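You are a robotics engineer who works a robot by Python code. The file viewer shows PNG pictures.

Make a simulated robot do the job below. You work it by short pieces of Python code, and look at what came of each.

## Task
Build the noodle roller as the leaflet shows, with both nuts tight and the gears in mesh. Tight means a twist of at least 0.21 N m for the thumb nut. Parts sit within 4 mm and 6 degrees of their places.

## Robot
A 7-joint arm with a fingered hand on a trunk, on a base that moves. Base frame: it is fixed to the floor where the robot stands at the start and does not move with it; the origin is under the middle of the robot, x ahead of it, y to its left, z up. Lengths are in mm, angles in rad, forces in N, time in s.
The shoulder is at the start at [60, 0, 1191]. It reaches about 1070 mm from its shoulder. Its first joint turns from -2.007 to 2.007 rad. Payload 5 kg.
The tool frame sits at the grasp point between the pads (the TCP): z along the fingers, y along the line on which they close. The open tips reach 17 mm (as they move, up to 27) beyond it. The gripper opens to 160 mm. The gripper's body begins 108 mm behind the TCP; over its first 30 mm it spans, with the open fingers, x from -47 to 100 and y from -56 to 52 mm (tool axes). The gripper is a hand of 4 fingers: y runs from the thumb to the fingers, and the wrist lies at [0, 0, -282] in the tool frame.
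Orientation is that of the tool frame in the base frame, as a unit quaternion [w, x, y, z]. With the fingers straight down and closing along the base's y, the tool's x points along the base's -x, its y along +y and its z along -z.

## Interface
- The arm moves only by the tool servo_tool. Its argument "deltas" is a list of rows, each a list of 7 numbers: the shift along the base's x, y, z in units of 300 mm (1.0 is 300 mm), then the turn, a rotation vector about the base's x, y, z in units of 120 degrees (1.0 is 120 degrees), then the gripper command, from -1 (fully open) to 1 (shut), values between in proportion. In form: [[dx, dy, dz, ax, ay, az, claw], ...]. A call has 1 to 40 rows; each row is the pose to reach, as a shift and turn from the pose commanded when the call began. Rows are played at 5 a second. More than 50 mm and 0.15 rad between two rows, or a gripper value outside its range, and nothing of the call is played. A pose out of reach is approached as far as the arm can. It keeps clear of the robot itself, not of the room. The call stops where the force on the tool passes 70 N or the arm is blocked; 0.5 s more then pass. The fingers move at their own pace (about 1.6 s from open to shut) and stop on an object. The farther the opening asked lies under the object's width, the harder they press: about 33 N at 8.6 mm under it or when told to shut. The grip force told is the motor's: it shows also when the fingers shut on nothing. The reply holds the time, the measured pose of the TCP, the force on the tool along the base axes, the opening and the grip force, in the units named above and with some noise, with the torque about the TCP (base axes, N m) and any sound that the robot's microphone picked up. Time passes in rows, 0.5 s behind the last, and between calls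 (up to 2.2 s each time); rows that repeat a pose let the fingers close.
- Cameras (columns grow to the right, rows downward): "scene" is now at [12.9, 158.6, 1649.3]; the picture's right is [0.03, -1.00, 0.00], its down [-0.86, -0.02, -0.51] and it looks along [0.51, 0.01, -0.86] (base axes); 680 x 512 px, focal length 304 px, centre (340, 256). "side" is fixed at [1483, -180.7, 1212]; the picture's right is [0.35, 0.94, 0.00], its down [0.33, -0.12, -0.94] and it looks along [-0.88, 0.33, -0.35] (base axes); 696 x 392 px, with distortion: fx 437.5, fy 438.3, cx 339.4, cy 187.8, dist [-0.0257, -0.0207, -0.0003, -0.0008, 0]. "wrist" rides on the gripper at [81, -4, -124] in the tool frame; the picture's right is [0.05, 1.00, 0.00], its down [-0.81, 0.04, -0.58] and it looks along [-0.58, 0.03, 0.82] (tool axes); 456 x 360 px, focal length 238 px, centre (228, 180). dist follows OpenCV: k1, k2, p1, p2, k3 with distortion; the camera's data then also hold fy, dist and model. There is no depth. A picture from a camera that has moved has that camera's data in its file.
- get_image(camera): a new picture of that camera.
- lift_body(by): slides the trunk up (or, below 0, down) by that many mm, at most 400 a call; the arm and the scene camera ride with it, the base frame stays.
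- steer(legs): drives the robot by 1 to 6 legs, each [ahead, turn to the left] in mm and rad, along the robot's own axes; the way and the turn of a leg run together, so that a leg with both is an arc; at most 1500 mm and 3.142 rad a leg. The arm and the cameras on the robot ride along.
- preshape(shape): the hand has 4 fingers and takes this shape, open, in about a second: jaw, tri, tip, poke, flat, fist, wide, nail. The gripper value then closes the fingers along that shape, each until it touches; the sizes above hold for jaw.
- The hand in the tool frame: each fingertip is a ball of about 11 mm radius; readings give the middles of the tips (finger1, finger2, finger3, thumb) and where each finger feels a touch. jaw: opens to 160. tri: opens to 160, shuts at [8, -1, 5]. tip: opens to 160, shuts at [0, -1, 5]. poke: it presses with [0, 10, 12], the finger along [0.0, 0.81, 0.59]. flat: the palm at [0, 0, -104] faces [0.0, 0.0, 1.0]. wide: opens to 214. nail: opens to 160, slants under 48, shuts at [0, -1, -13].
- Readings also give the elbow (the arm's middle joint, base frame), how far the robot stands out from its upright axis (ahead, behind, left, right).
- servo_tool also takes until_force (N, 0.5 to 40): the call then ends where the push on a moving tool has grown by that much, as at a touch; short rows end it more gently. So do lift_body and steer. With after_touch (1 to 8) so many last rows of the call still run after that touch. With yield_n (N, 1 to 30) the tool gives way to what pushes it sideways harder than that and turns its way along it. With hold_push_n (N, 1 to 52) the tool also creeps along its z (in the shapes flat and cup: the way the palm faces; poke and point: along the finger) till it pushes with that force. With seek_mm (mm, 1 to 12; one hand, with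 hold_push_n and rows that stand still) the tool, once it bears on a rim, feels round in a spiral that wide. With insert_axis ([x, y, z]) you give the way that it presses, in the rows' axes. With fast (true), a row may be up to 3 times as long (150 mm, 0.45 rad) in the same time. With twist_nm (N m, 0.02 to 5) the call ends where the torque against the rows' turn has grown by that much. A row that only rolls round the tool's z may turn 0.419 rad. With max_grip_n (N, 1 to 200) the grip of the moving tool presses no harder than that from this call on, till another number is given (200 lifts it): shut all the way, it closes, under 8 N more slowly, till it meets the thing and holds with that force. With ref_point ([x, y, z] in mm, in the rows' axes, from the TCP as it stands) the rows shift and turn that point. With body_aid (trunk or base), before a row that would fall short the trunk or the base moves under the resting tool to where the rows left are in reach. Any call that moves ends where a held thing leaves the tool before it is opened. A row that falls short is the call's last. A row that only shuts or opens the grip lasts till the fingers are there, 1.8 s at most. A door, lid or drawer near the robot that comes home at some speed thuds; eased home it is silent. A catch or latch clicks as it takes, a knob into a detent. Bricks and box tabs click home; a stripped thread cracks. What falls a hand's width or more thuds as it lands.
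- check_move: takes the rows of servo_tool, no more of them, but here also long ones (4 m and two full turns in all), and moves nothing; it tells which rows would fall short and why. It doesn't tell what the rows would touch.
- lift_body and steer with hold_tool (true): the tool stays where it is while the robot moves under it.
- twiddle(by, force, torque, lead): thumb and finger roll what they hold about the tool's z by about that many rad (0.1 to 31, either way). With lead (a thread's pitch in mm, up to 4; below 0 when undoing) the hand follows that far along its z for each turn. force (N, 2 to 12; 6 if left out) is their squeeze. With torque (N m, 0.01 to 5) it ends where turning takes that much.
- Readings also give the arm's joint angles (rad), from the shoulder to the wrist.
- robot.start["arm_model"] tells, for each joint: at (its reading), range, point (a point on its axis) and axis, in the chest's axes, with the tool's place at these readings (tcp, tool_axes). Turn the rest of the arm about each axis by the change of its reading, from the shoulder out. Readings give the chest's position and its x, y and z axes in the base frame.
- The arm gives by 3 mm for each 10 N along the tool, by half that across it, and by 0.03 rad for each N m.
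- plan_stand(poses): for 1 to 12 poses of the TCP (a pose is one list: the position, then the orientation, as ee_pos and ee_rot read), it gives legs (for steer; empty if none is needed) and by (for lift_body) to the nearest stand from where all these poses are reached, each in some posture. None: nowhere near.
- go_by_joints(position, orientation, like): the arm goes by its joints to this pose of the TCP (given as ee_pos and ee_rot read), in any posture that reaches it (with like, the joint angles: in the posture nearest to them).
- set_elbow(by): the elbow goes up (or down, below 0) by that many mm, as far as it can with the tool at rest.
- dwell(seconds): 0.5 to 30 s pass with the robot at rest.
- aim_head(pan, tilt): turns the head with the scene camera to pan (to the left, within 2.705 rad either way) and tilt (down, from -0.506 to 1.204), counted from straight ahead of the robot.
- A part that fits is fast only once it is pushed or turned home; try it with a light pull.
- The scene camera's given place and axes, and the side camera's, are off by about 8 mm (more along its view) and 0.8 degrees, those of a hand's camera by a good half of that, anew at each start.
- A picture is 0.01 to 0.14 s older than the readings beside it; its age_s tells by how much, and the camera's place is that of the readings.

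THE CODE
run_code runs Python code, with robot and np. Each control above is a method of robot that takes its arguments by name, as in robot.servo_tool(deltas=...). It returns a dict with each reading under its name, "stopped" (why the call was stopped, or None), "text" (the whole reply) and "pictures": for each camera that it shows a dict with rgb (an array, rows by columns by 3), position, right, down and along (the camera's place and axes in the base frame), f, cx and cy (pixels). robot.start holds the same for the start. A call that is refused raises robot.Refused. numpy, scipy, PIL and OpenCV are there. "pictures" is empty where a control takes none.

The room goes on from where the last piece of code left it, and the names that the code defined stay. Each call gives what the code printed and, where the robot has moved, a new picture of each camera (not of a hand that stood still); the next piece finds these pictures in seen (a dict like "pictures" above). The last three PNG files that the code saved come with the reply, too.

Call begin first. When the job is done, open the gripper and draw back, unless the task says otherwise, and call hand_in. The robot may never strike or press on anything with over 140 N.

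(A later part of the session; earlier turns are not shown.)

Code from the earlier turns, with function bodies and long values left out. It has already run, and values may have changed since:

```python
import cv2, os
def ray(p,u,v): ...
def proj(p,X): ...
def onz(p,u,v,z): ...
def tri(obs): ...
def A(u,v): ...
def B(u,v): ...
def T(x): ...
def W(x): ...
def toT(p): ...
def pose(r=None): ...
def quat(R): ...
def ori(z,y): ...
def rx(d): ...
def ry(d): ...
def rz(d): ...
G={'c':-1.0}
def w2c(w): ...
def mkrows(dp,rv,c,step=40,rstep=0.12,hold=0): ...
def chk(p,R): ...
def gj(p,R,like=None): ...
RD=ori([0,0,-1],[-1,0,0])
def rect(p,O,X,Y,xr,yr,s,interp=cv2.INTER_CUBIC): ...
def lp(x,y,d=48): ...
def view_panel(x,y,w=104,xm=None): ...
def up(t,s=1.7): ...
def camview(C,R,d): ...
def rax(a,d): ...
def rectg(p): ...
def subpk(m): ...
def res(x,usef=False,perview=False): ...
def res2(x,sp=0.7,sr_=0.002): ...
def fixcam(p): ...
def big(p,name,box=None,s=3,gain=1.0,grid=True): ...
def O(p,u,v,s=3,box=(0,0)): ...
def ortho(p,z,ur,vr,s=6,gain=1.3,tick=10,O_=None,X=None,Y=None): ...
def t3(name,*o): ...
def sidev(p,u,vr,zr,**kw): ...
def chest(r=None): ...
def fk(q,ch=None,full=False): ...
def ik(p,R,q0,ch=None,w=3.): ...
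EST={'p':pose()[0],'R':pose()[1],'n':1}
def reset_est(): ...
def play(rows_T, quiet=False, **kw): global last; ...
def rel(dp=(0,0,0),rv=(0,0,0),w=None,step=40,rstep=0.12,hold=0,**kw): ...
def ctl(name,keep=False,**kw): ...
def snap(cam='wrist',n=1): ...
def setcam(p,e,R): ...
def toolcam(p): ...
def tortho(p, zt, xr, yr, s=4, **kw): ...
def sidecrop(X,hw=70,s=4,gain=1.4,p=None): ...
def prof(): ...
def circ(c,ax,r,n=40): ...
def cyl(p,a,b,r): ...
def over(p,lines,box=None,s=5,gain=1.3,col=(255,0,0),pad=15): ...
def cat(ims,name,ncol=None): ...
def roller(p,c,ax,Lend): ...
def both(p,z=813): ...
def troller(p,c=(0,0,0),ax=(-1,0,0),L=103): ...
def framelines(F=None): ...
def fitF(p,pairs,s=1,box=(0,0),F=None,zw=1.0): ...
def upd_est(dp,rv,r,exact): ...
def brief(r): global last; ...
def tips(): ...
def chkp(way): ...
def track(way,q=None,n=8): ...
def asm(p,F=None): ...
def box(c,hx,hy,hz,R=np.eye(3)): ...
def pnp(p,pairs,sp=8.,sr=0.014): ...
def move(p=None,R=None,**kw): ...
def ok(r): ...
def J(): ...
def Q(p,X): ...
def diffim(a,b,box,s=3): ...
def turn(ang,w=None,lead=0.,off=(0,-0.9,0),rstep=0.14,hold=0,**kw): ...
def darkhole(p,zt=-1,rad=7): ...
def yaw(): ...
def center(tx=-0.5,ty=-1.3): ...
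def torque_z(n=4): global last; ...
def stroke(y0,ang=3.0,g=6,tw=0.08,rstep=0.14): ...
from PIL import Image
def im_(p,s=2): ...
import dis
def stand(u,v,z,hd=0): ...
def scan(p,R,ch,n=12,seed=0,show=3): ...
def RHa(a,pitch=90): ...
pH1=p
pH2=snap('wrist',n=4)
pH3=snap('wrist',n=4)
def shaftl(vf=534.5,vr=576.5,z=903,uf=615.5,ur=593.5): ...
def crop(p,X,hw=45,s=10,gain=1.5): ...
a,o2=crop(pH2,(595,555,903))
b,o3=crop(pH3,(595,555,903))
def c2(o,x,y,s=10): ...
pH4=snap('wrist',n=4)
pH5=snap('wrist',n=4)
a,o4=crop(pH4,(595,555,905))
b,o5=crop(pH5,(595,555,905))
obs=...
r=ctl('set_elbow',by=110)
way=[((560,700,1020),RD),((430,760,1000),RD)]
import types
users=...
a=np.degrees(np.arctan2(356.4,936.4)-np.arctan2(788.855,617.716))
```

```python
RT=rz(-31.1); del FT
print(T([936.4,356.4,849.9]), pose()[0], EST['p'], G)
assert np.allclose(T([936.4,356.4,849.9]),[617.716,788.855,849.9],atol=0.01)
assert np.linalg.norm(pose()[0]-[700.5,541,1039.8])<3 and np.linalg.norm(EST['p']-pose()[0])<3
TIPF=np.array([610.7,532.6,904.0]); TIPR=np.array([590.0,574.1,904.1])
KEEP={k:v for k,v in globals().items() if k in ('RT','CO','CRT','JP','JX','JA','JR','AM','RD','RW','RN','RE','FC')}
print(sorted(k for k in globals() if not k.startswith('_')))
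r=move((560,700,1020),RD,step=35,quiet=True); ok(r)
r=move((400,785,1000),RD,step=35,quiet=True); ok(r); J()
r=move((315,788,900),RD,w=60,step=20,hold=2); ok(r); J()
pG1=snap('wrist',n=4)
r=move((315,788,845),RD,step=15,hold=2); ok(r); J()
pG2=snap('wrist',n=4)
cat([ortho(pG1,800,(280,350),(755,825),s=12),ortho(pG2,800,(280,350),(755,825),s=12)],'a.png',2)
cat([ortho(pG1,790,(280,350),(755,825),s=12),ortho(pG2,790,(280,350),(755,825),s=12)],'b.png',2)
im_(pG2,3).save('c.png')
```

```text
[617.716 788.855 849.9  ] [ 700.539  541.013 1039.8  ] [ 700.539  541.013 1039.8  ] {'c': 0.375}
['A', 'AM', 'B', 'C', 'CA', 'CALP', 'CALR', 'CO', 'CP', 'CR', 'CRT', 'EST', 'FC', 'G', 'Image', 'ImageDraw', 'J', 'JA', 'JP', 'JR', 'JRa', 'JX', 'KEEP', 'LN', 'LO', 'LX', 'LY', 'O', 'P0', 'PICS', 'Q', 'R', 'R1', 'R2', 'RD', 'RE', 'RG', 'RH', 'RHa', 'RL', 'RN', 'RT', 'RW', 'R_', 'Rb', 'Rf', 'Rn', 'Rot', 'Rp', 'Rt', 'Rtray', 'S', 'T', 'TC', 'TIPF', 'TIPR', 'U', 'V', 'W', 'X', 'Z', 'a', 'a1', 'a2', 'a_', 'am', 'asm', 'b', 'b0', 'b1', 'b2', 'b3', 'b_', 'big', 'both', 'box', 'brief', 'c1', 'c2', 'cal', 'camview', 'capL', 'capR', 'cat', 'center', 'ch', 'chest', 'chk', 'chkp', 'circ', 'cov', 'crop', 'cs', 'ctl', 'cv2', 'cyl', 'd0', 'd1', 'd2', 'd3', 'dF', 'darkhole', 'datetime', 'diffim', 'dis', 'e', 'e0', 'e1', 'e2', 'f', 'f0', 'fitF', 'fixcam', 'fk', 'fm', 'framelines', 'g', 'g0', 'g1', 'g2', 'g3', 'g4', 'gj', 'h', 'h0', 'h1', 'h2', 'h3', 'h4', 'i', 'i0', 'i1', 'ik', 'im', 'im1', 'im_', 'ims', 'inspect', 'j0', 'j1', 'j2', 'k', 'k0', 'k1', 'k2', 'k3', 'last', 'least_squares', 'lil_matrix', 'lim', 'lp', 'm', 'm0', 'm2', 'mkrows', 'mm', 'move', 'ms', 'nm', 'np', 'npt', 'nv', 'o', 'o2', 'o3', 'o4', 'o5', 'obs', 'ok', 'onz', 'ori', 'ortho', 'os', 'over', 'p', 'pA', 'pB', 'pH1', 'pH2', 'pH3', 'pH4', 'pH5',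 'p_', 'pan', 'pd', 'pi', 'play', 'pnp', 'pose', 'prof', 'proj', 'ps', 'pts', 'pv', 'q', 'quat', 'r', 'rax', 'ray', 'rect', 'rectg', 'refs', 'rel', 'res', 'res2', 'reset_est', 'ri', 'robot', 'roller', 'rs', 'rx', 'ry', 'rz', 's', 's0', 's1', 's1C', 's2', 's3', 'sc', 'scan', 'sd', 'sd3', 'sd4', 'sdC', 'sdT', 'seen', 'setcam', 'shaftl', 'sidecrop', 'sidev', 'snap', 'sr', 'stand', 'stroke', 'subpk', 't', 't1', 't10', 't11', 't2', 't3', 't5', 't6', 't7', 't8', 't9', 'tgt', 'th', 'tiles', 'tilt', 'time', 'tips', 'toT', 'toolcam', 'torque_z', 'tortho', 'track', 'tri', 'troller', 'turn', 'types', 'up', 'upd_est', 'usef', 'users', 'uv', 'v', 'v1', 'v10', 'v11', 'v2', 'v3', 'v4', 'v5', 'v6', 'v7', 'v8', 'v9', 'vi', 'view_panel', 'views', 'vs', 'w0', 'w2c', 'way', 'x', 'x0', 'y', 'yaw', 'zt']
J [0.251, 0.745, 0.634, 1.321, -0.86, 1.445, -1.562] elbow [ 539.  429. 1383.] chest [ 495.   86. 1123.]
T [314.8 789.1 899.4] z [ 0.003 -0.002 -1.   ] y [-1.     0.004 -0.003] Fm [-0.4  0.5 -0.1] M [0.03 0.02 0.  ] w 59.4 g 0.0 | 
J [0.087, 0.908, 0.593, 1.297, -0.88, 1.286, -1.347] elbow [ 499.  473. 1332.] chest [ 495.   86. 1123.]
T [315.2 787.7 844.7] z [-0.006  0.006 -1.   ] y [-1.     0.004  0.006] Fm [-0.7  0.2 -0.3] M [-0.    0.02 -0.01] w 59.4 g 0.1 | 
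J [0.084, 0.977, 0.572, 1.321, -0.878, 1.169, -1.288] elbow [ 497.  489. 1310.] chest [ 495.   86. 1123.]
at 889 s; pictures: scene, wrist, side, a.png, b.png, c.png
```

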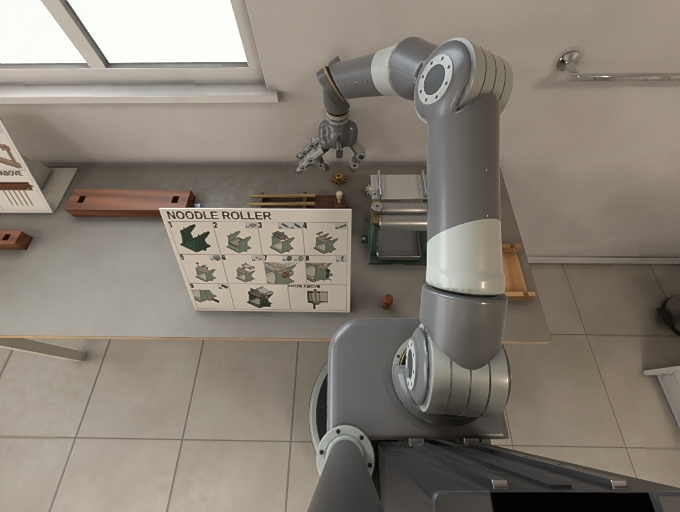

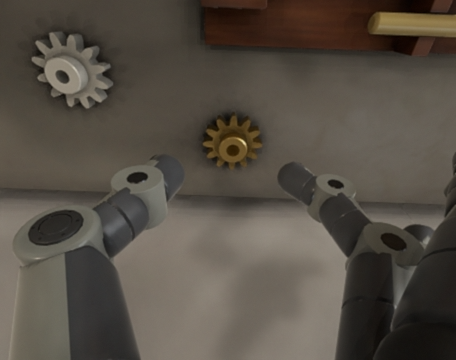

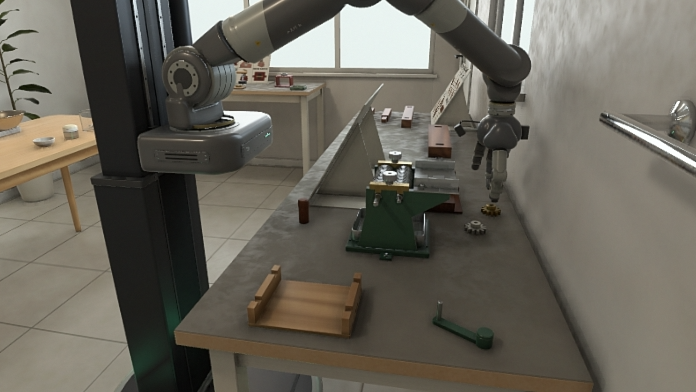

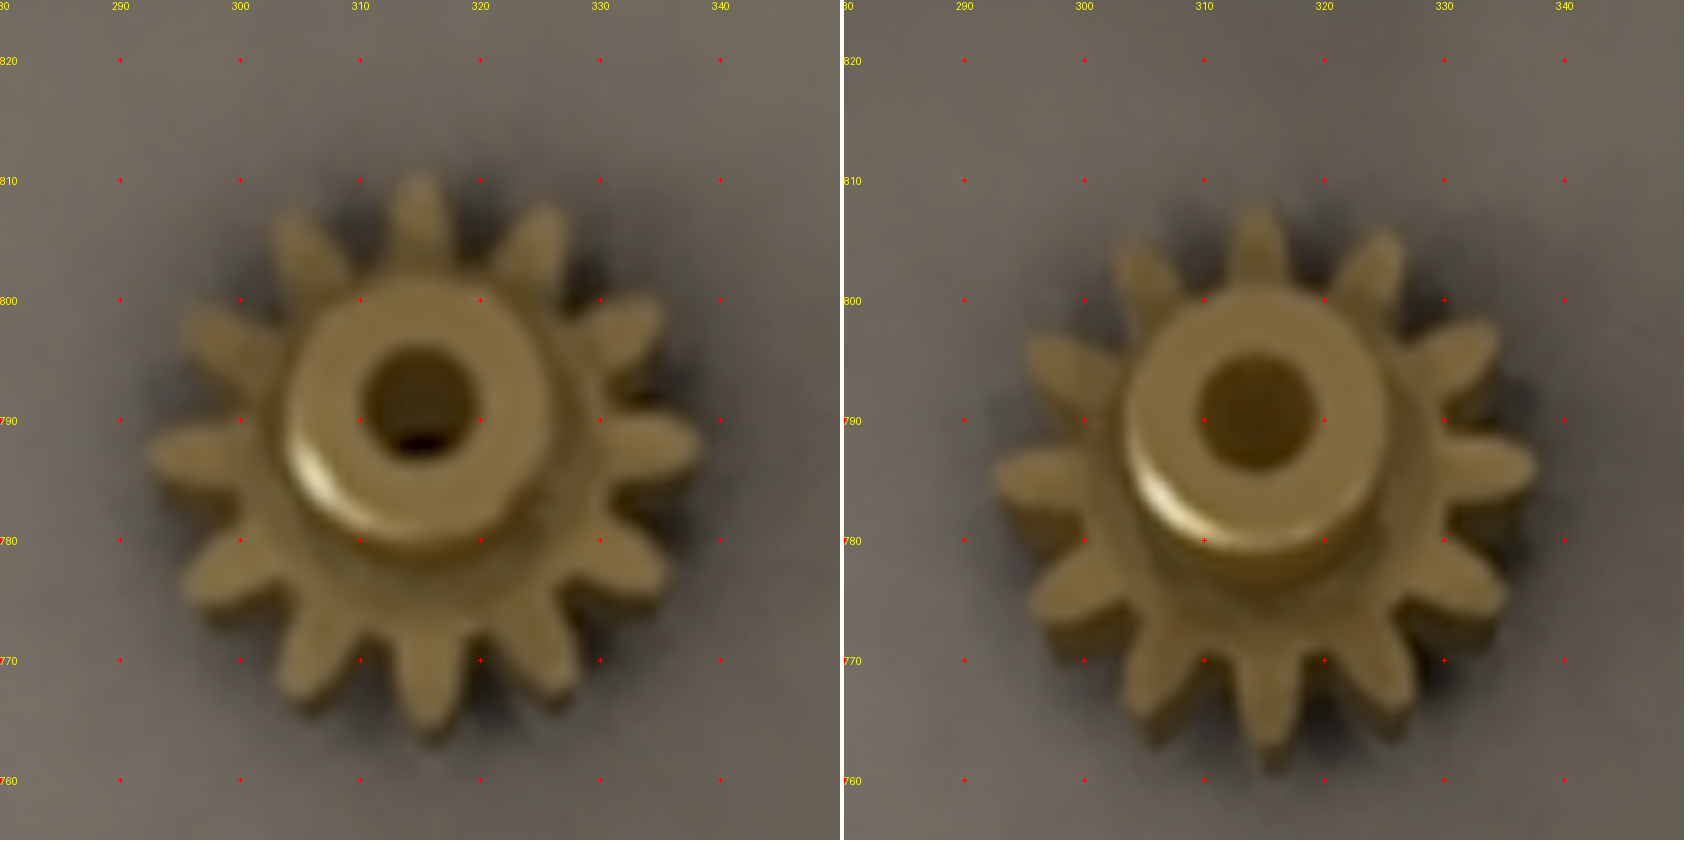

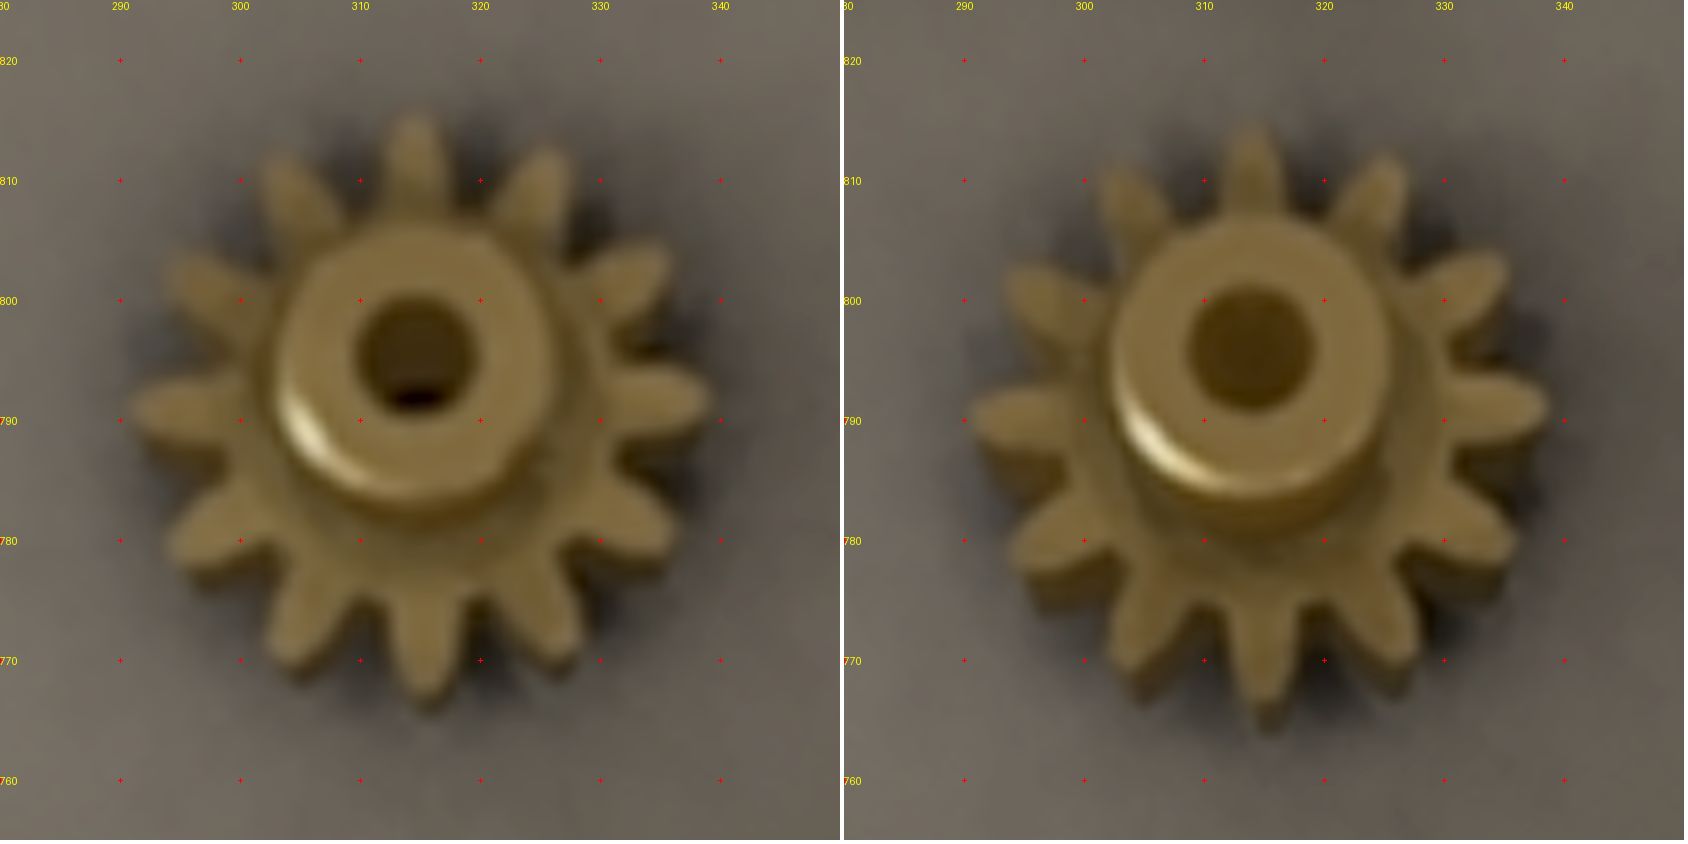

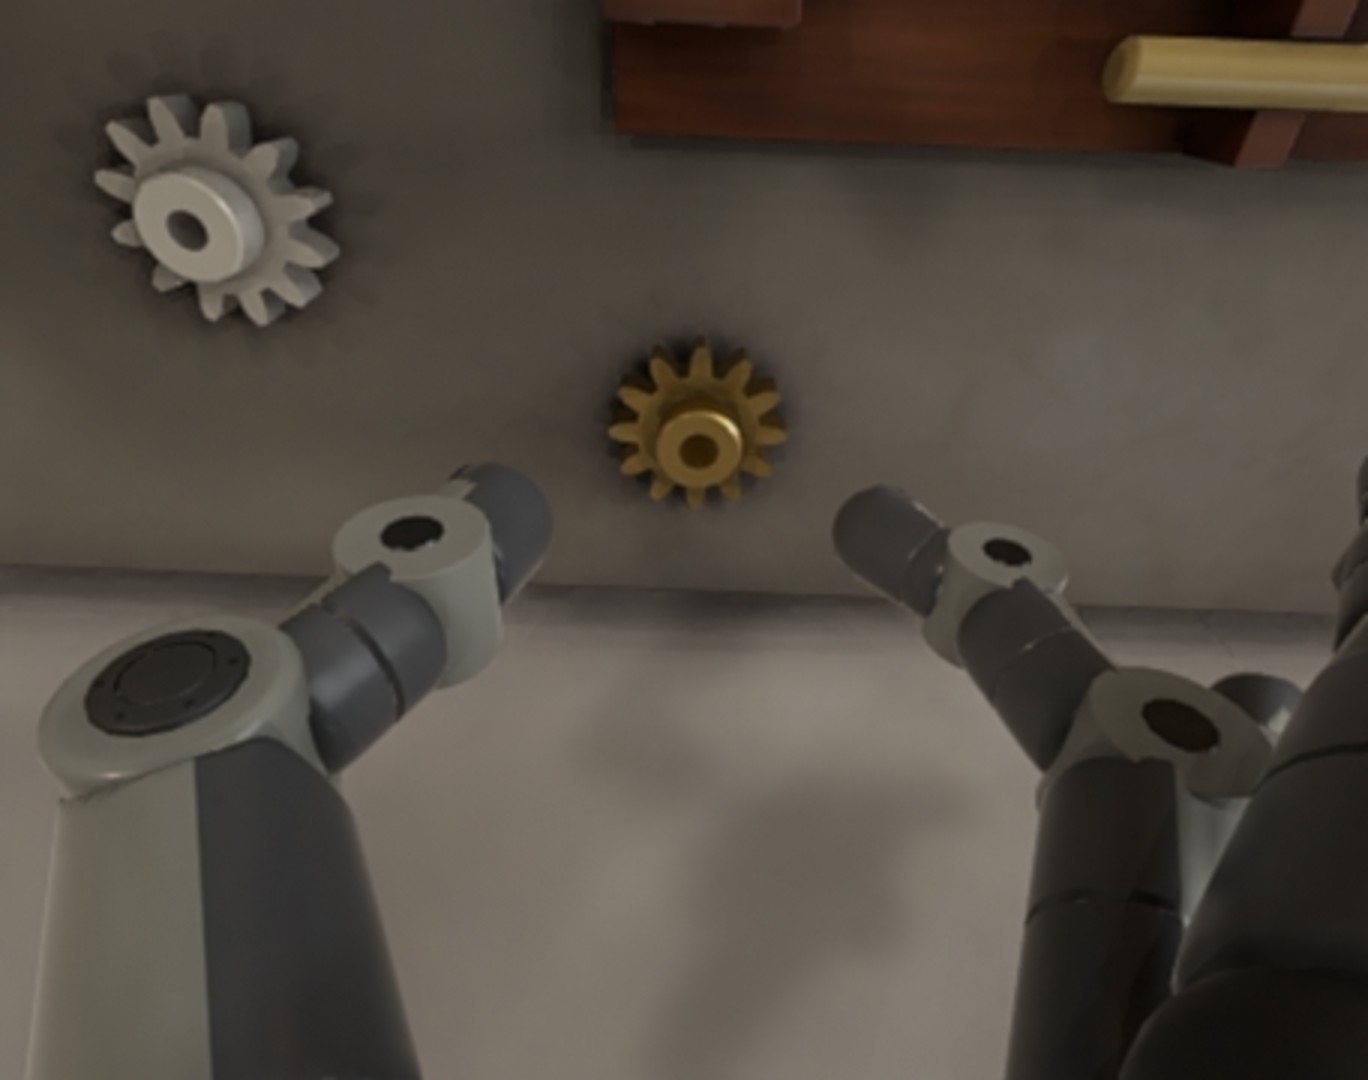

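```python
cat([ortho(pG1,790,(150,470),(640,880),s=4,tick=20)],'a.png',1)
cat([ortho(pG2,790,(395,465),(705,775),s=12),ortho(pG2,800,(395,465),(705,775),s=12)],'b.png',2)
print(tips())
```

```text
tips [[30.2, 124.0, -14.9], [0.7, 40.7, 5.9], [-31.0, 123.0, -15.3], [0.5, -41.5, 3.7]]
None
at 889 s; pictures: a.png, b.png
```

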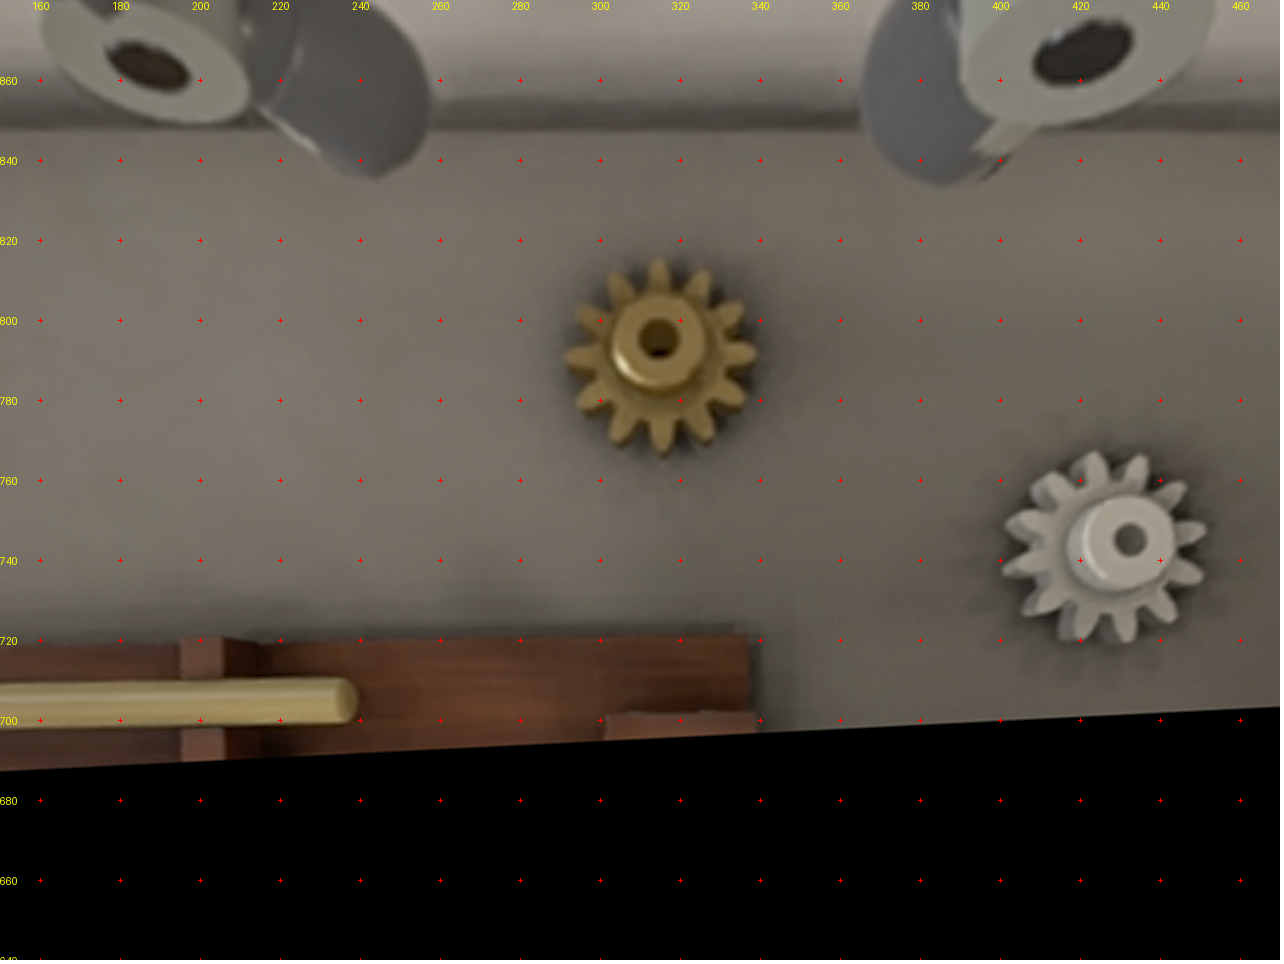

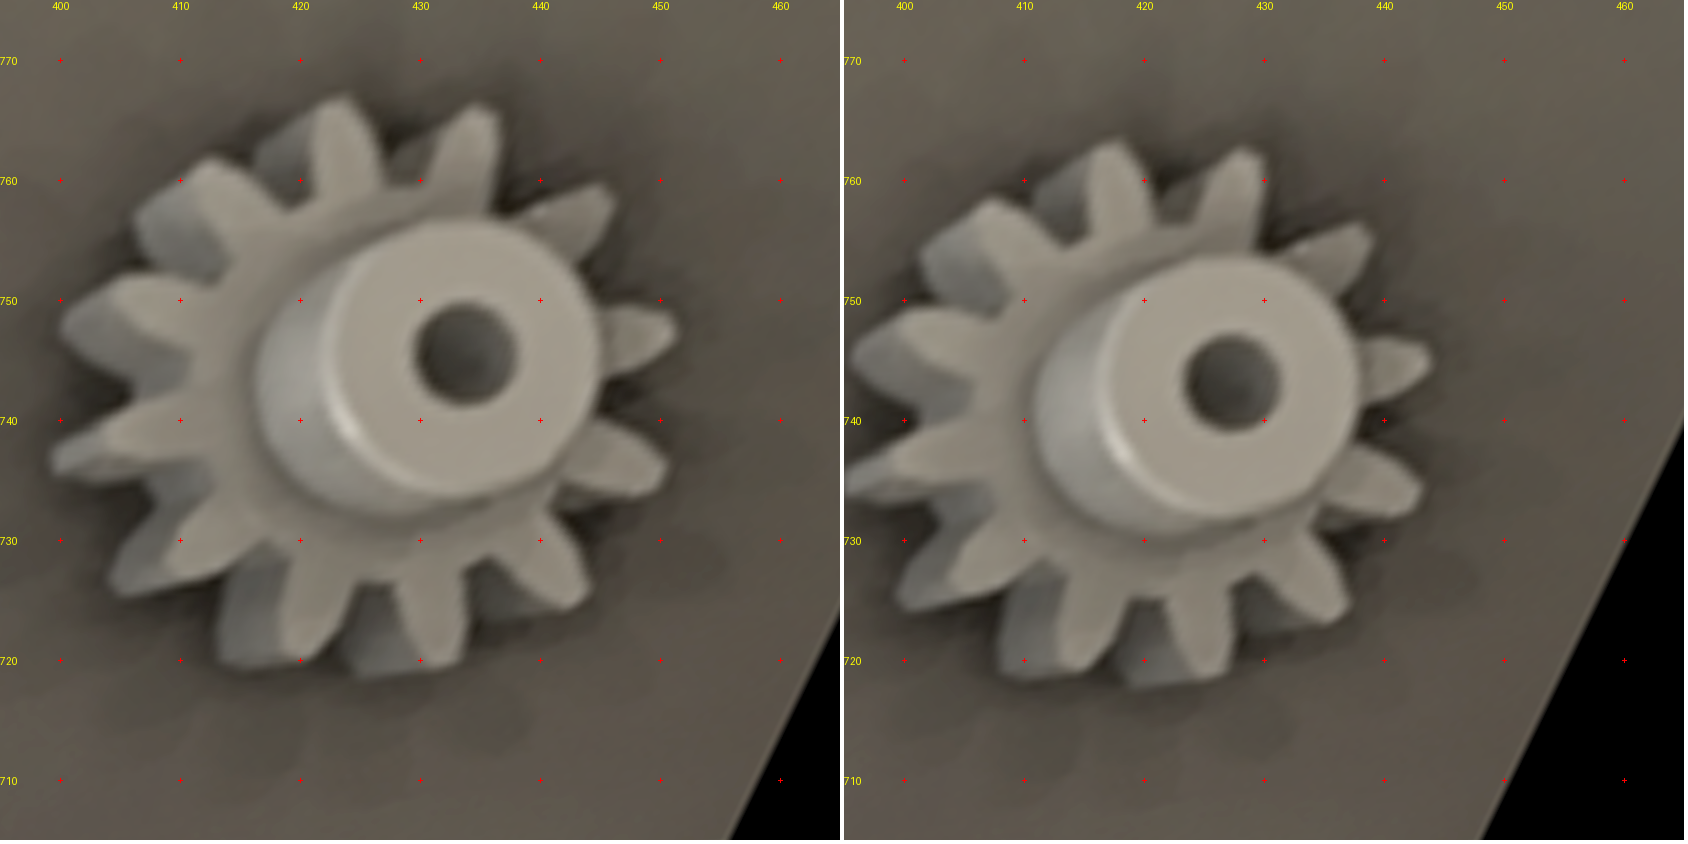

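```python
Rg=rz(-13.7)@RD
gc=np.array([314.5,790.4,0])+0.7*Rg[:,1]
r=move((gc[0],gc[1],825),Rg,w=27,step=10,rstep=0.06,hold=2,until_force=5); ok(r)
p=snap('wrist',n=4)
zt=EST['p'][2]-800
a=tortho(p,zt,(-30,30),(-35,35),s=12)
cat([a],'a.png',1); tips()
```

```text
T [314.  791.  825.4] z [-0.003  0.002 -1.   ] y [-0.973  0.233  0.004] Fm [-0.2 -0.3  0. ] M [ 0.02 -0.02 -0.01] w 27.3 g 0.0 | 
tips [[29.4, 119.9, -10.7], [-0.4, 22.8, 5.8], [-29.9, 124.3, -14.9], [-0.4, -26.2, 3.6]]
at 891 s; pictures: scene, wrist, side, a.png
```

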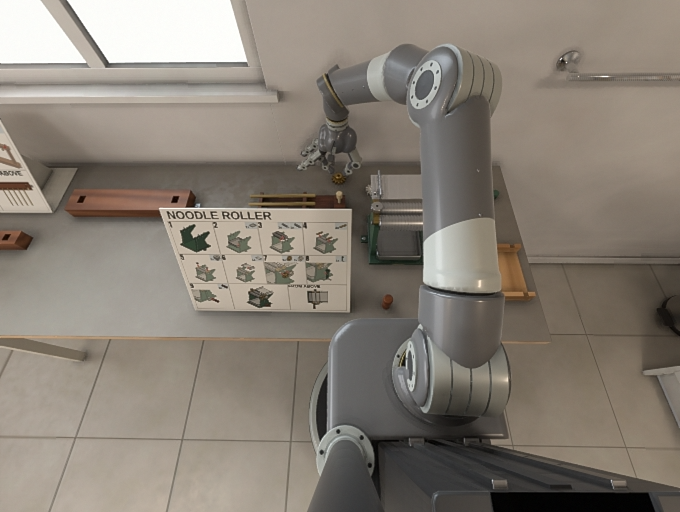

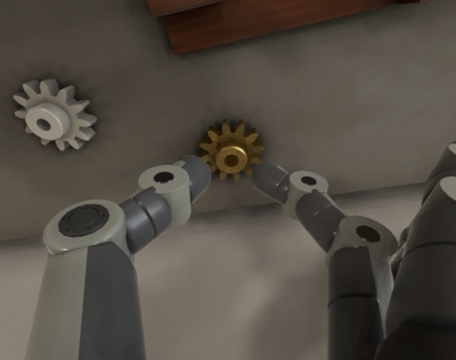

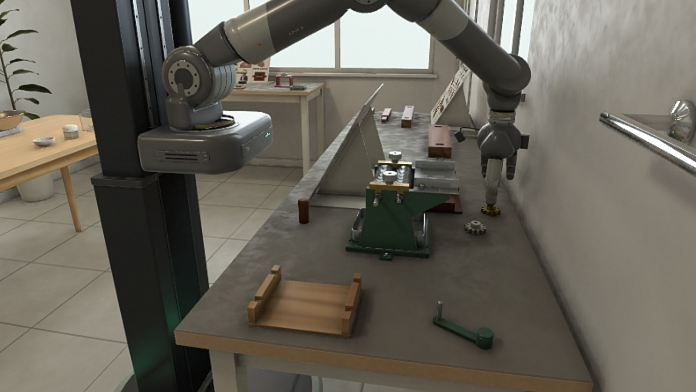

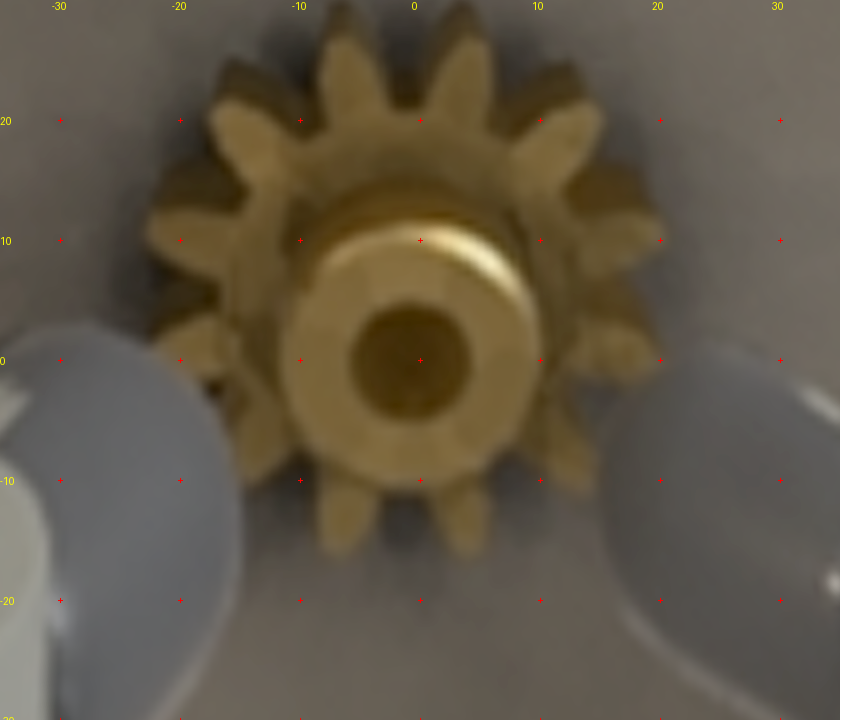

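```python
r=rel((0,0,-12),step=4); ok(r)
r=rel((0,0,-12),step=1.0,until_force=2.5)
print(r.get('touch')); tips()
p=snap('wrist',n=3)
cat([crop(p,(314.5,790.4,795),hw=60,s=8)[0]],'a.png',1)
```

```text
T [314.3 791.5 813.1] z [-0.003  0.002 -1.   ] y [-0.973  0.233  0.004] F [-0.1 -1.1  0.1] M [ 0.03 -0.02 -0.01] w 27.6 g 0.0 | 
T [314.5 791.2 808.1] z [-0.004  0.001 -1.   ] y [-0.972  0.233  0.004] F [ 0.4 -0.1  1. ] M [-0.01  0.04  0.03] w 27.6 g 0.1 | touch: [-, [1.0, 21.7, 17.6], -, -] / stopped in row 8: force
[None, [1.0, 21.7, 17.6], None, None]
tips [[30.3, 124.8, -15.2], [0.1, 23.3, 6.3], [-29.9, 124.3, -14.9], [-0.4, -26.2, 3.6]]
at 894 s; pictures: scene, wrist, side, a.png
```

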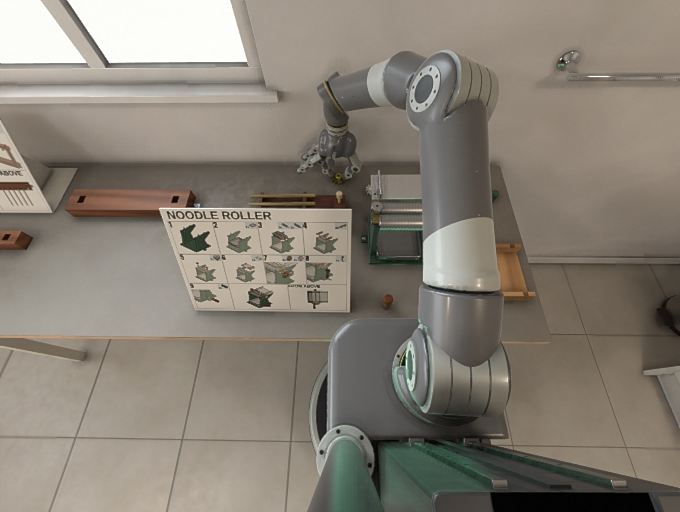

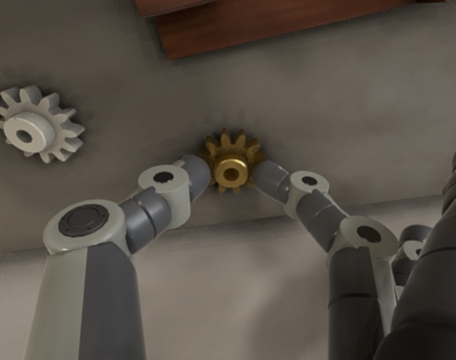

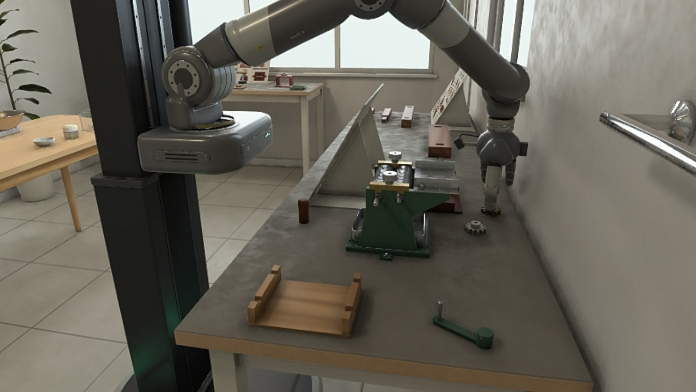

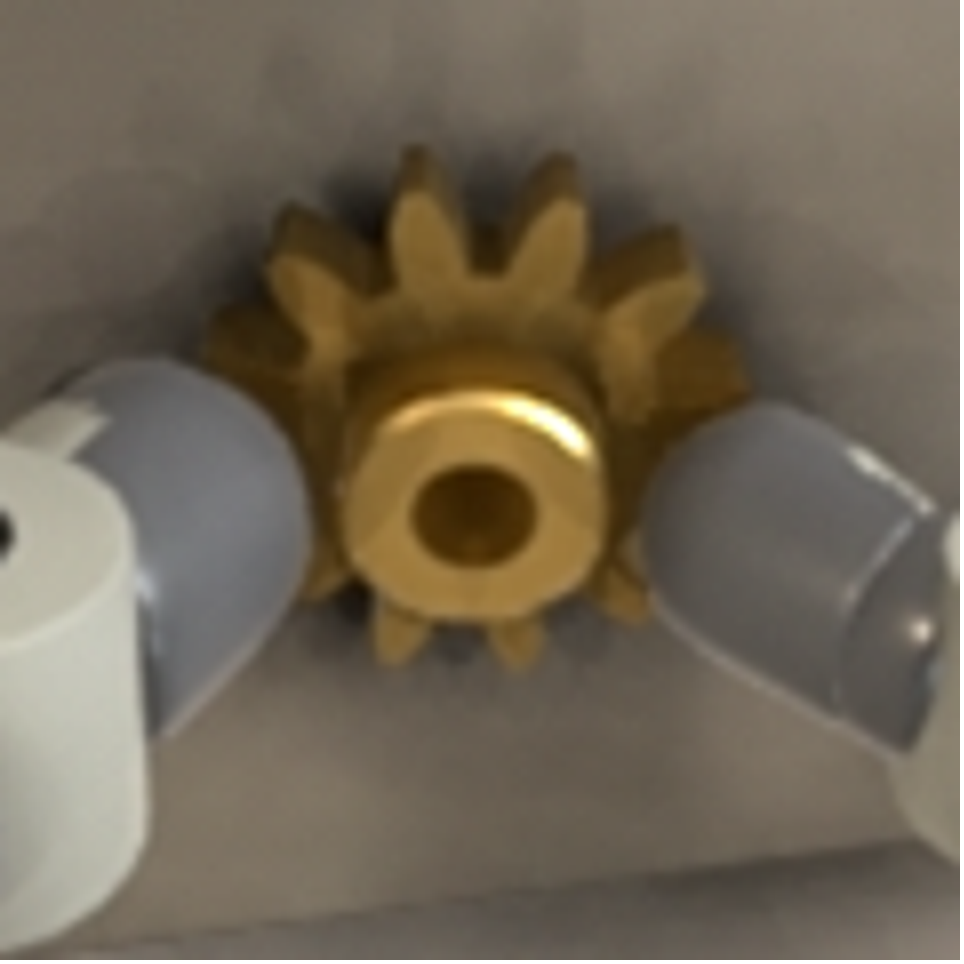

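```python
r=rel(w=0,hold=10,max_grip_n=7,hold_push_n=4)
tips()
r=rel(w=0,hold=6,max_grip_n=12)
tips()
p0=snap('wrist',n=3); zg0=EST['p'][2]
r=rel((0,0,8),step=2,hold=4); ok(r)
tips()
p=snap('wrist',n=3)
def tcrop(p,hw=60,s=8,c=(232,172),gain=1.5):
    return Image.fromarray(np.clip(p['rgb']*gain,0,255).astype(np.uint8)).crop((c[0]-hw,c[1]-hw,c[0]+hw,c[1]+hw)).resize((2*hw*s,2*hw*s),Image.BICUBIC)
cat([tcrop(p0,s=7),tcrop(p,s=7)],'a.png',2)
```

```text
T [314.6 791.3 807.9] z [-0.002  0.004 -1.   ] y [-0.972  0.235  0.003] Fm [ 0.1 -0.5  3.8] M [-0.05 -0.04 -0.03] w 18.2 g 7.2 | touch: [-, [-0.1, 10.8, 9.0], -, [-1.8, -18.7, 15.7]]
tips [[30.0, 96.2, 4.1], [0.4, 17.8, 6.4], [-29.9, 97.3, 4.1], [0.6, -21.7, 4.5]]
T [314.7 791.4 807.8] z [-0.002  0.004 -1.   ] y [-0.972  0.235  0.003] Fm [ 0.5 -0.2  2.7] M [-0.02 -0.01  0.01] w 17.7 g 12.1 | touch: [-, [-0.1, 11.5, 8.3], -, [-1.4, -21.1, 16.2]]
tips [[30.0, 94.5, 5.5], [0.4, 17.8, 6.4], [-29.6, 93.0, 4.2], [0.6, -21.7, 4.5]]
T [312.9 790.9 815.1] z [-0.003  0.002 -1.   ] y [-0.972  0.235  0.004] Fm [ 0.   0.1 -1.4] M [ 0.03  0.02 -0.01] w 17.7 g 11.7 | touch: [-, [-0.1, 10.9, 7.8], -, [-1.9, -21.3, 16.2]]
tips [[30.0, 94.5, 5.5], [0.4, 17.8, 6.4], [-29.6, 93.0, 4.2], [0.6, -21.7, 4.5]]
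at 900 s; pictures: scene, wrist, side, a.png
```

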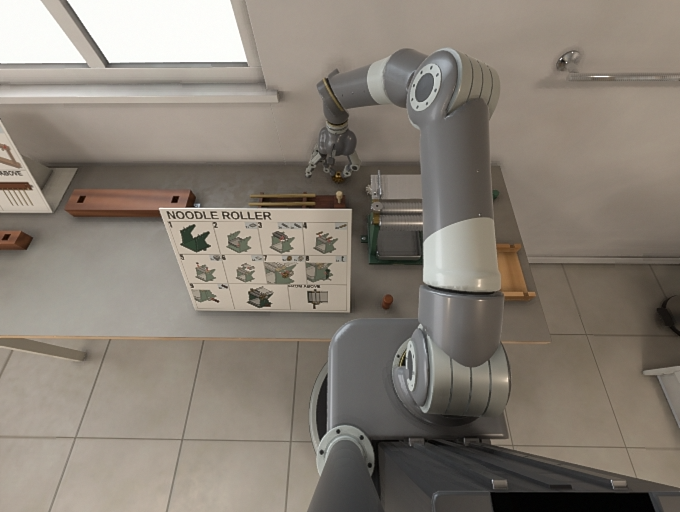

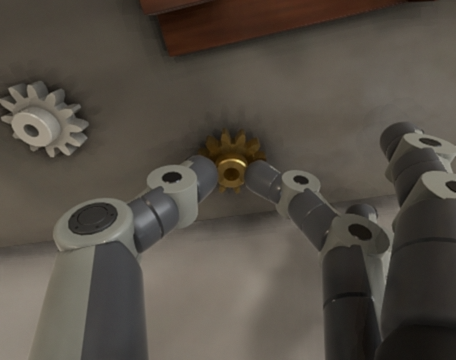

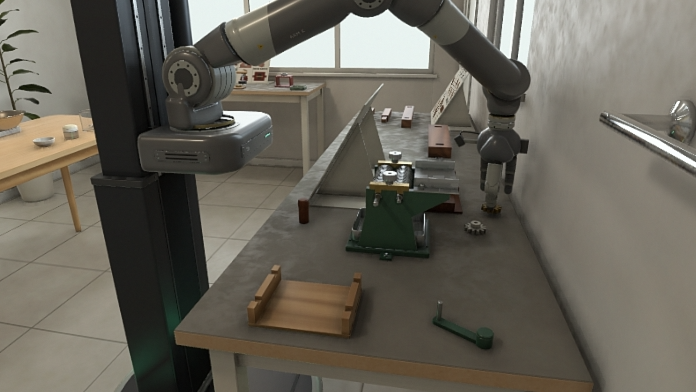

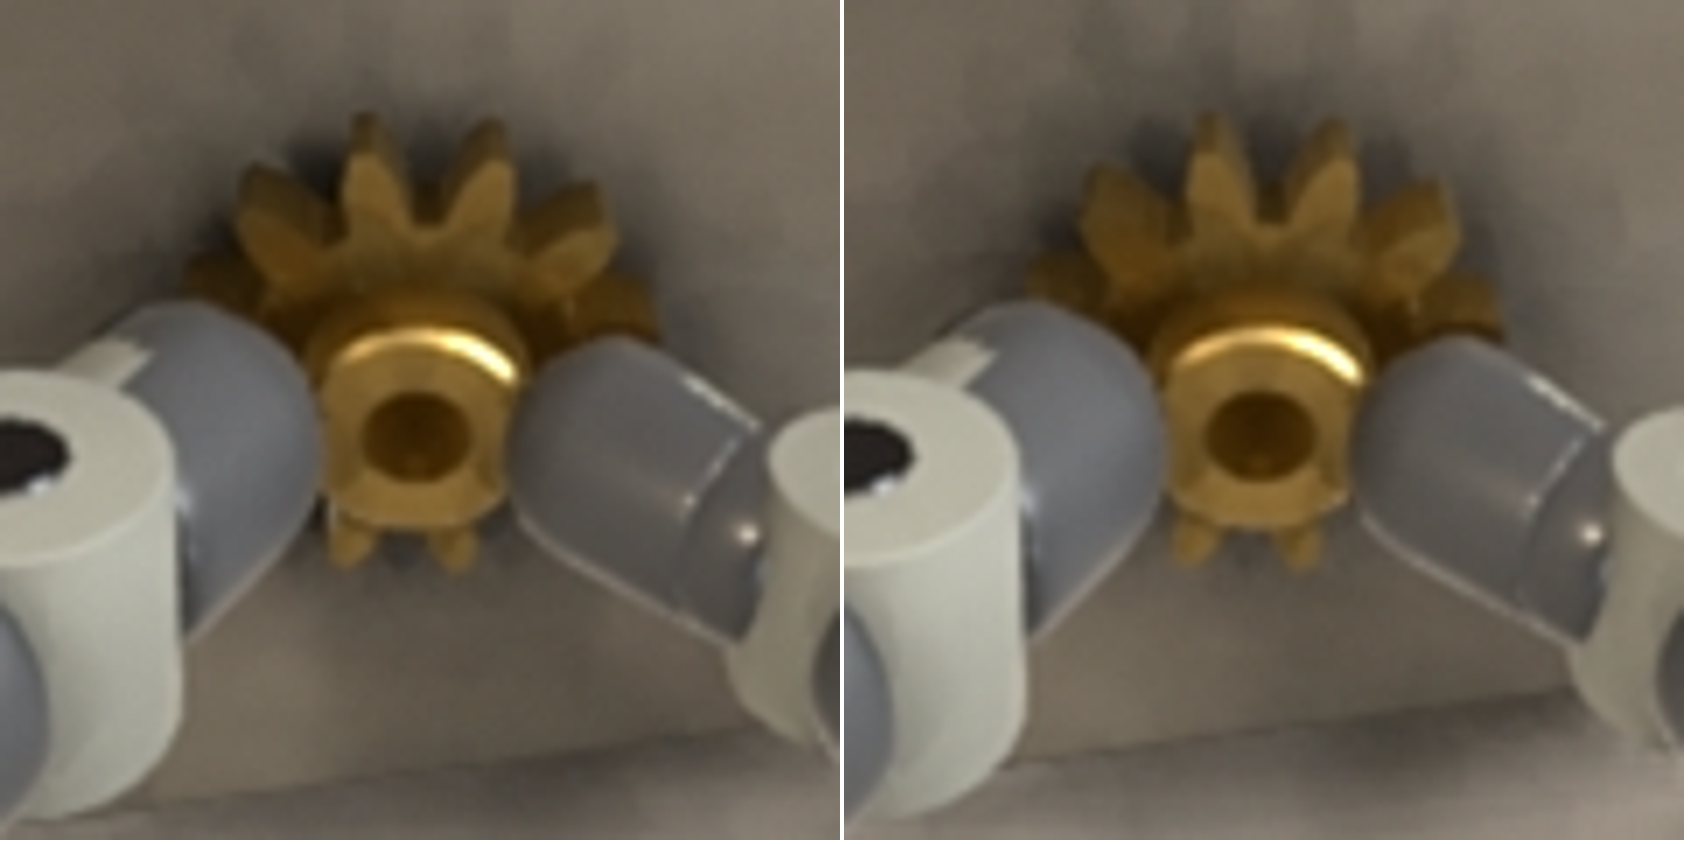

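```python
pa=snap('wrist',n=6)
r=ctl('dwell',seconds=10)
pb=snap('wrist',n=6)
def shift(pa,pb,bx=(215,150,250,185)):
    A_=cv2.cvtColor(pa['rgb'].astype(np.float32),cv2.COLOR_RGB2GRAY); B_=cv2.cvtColor(pb['rgb'].astype(np.float32),cv2.COLOR_RGB2GRAY)
    m_=np.zeros(A_.shape,np.uint8); m_[bx[1]:bx[3],bx[0]:bx[2]]=1
    Wm=np.eye(2,3,dtype=np.float32)
    cc,Wm=cv2.findTransformECC(A_,B_,Wm,cv2.MOTION_TRANSLATION,(3,100,1e-6),m_,1)
    return Wm[:,2].round(2),round(cc,3)
print(shift(p0,pa),shift(pa,pb))
cat([tortho(pb,8,(-30,30),(-35,35),s=12),tortho(pb,18,(-30,30),(-35,35),s=12)],'a.png',2)
```

```text
T [312.9 790.8 814.9] z [-0.003  0.002 -1.   ] y [-0.972  0.235  0.004] Fm [ 0.   0.1 -1.4] M [ 0.02 -0.03  0.02] w 17.1 g 12.6 | touch: [-, [0.4, 10.2, 8.9], -, [-2.0, -20.9, 17.6]]
(array([ 0.01, -0.18], dtype=float32), 0.996) (array([ 0.65, -0.25], dtype=float32), 0.994)
at 910 s; pictures: scene, wrist, side, a.png
```

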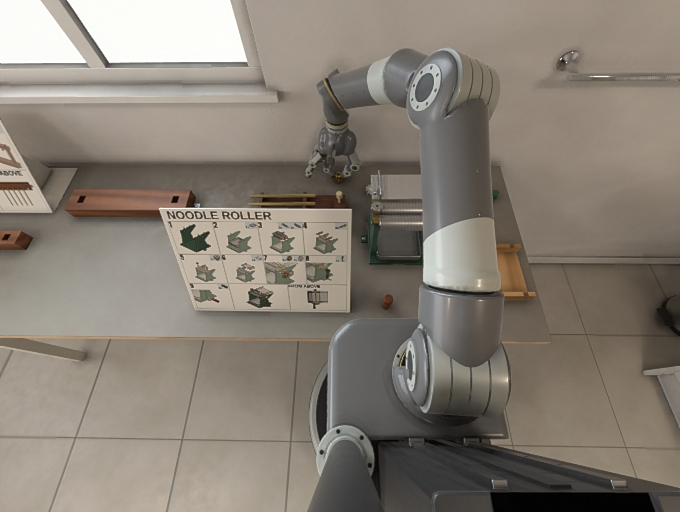

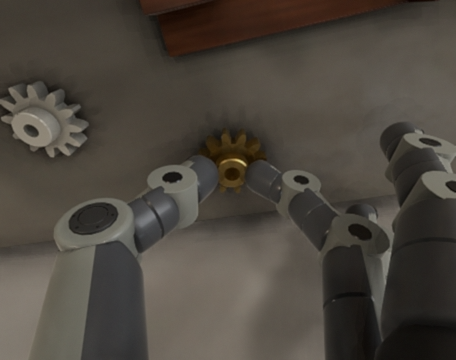

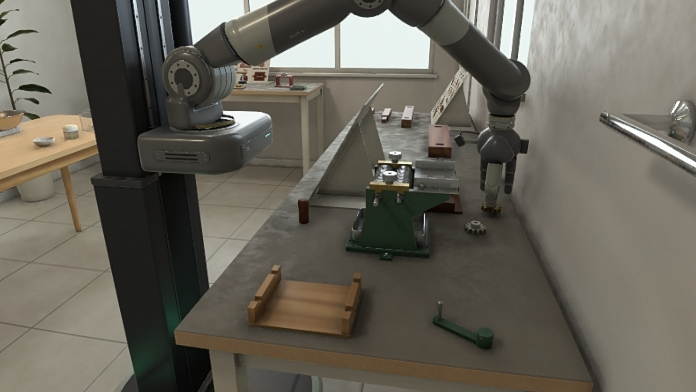

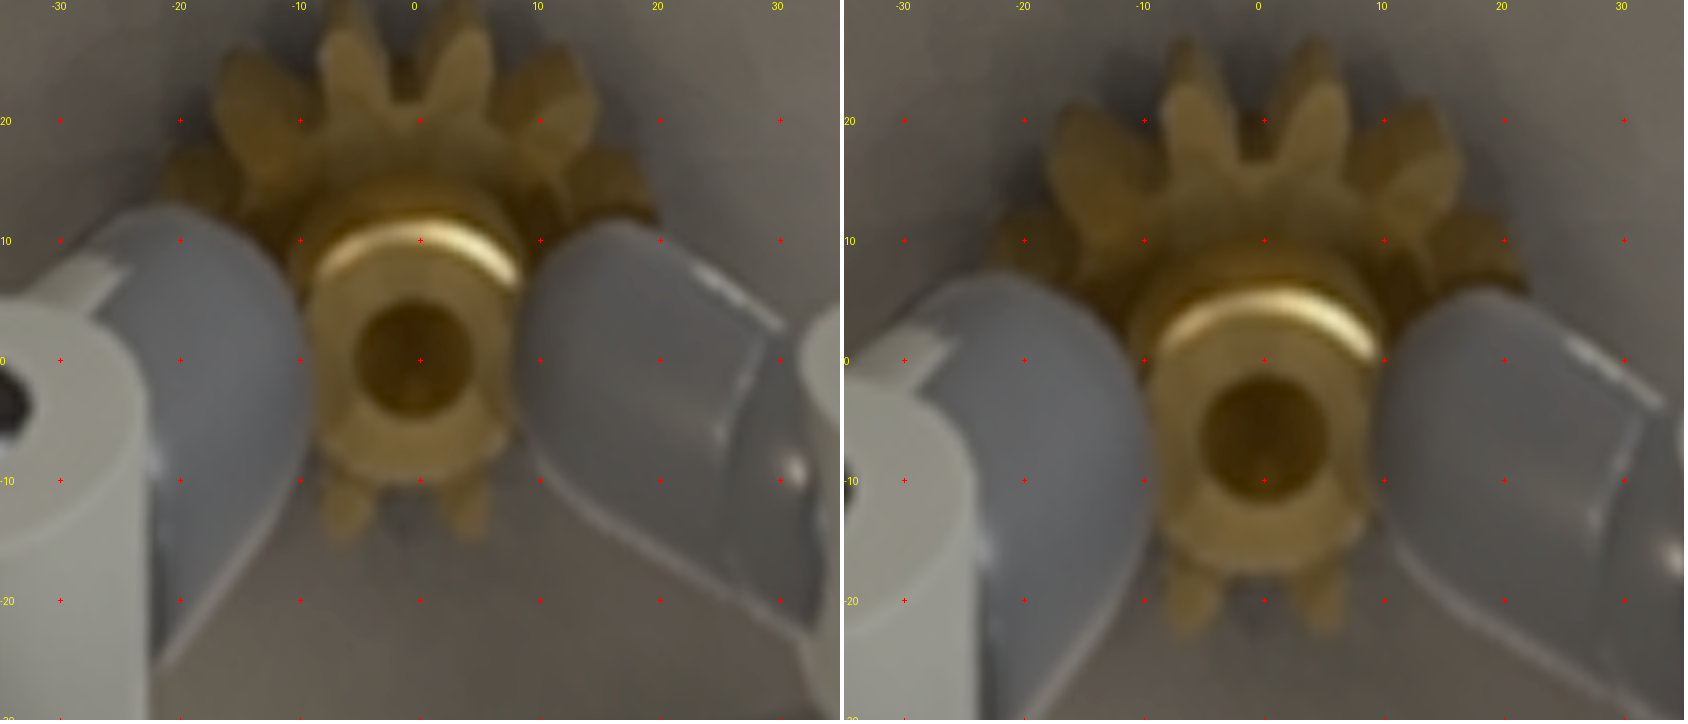

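```python
r=rel((0,0,-9),step=1.5,until_force=3)
r=rel(w=30,hold=4)
r=rel((0,0,40),step=10); ok(r)
r=ctl('preshape',shape='nail'); G['c']=-1
r=rel(w=32,hold=9); tips()
p=snap('wrist',n=4); im_(p,3).save('a.png')
r=rel(w=22,hold=5); tips()
p2=snap('wrist',n=4)
pd=snap('side')
cat([tcrop(p,s=7),tcrop(p2,s=7)],'b.png',2)
cat([ortho(p2,800,(280,350),(755,825),s=12)],'c.png',1)
```

```text
T [313.6 790.2 807.7] z [-0.005  0.004 -1.   ] y [-0.972  0.235  0.006] F [ 0.2 -0.5  0. ] M [-0.01  0.03  0.02] w 17.1 g 12.0 | touch: [-, [-0.2, 12.5, 8.9], -, [-0.5, -21.0, 17.7]] / stopped in row 6: force
T [313.5 790.2 807.5] z [-0.003  0.002 -1.   ] y [-0.972  0.235  0.004] Fm [-0.  -0.1  0.6] M [0.   0.01 0.01] w 30.4 g 0.1 | 
T [313.5 790.9 848.4] z [-0.005  0.004 -1.   ] y [-0.972  0.235  0.006] F [ 0.3 -0.1  0.2] M [-0.03 -0.01 -0.02] w 30.4 g 0.0 | 
T [313.4 790.9 848.1] z [-0.003  0.002 -1.   ] y [-0.972  0.235  0.004] F [-0.1 -0.3  0.1] M [0.   0.   0.01] w 160.2 g 0.1 | 
T [313.4 790.9 848.2] z [-0.003  0.002 -1.   ] y [-0.972  0.235  0.004] Fm [-0.1 -0.   0. ] M [-0.02 -0.01 -0.04] w 32.3 g 0.2 | 
tips [[30.3, 123.3, -13.9], [0.0, 26.0, -11.6], [-29.5, 124.3, -14.9], [-0.2, -28.5, -14.8]]
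T [313.4 790.9 848.2] z [-0.003  0.002 -1.   ] y [-0.972  0.235  0.004] Fm [-0.1 -0.1 -0. ] M [-0.02  0.01  0.  ] w 22.2 g 0.1 | 
tips [[30.0, 125.2, -15.6], [-0.5, 21.3, -12.4], [-29.9, 124.6, -14.7], [0.0, -23.2, -13.7]]
at 922 s; pictures: scene, wrist, side, a.png, b.png, c.png
```

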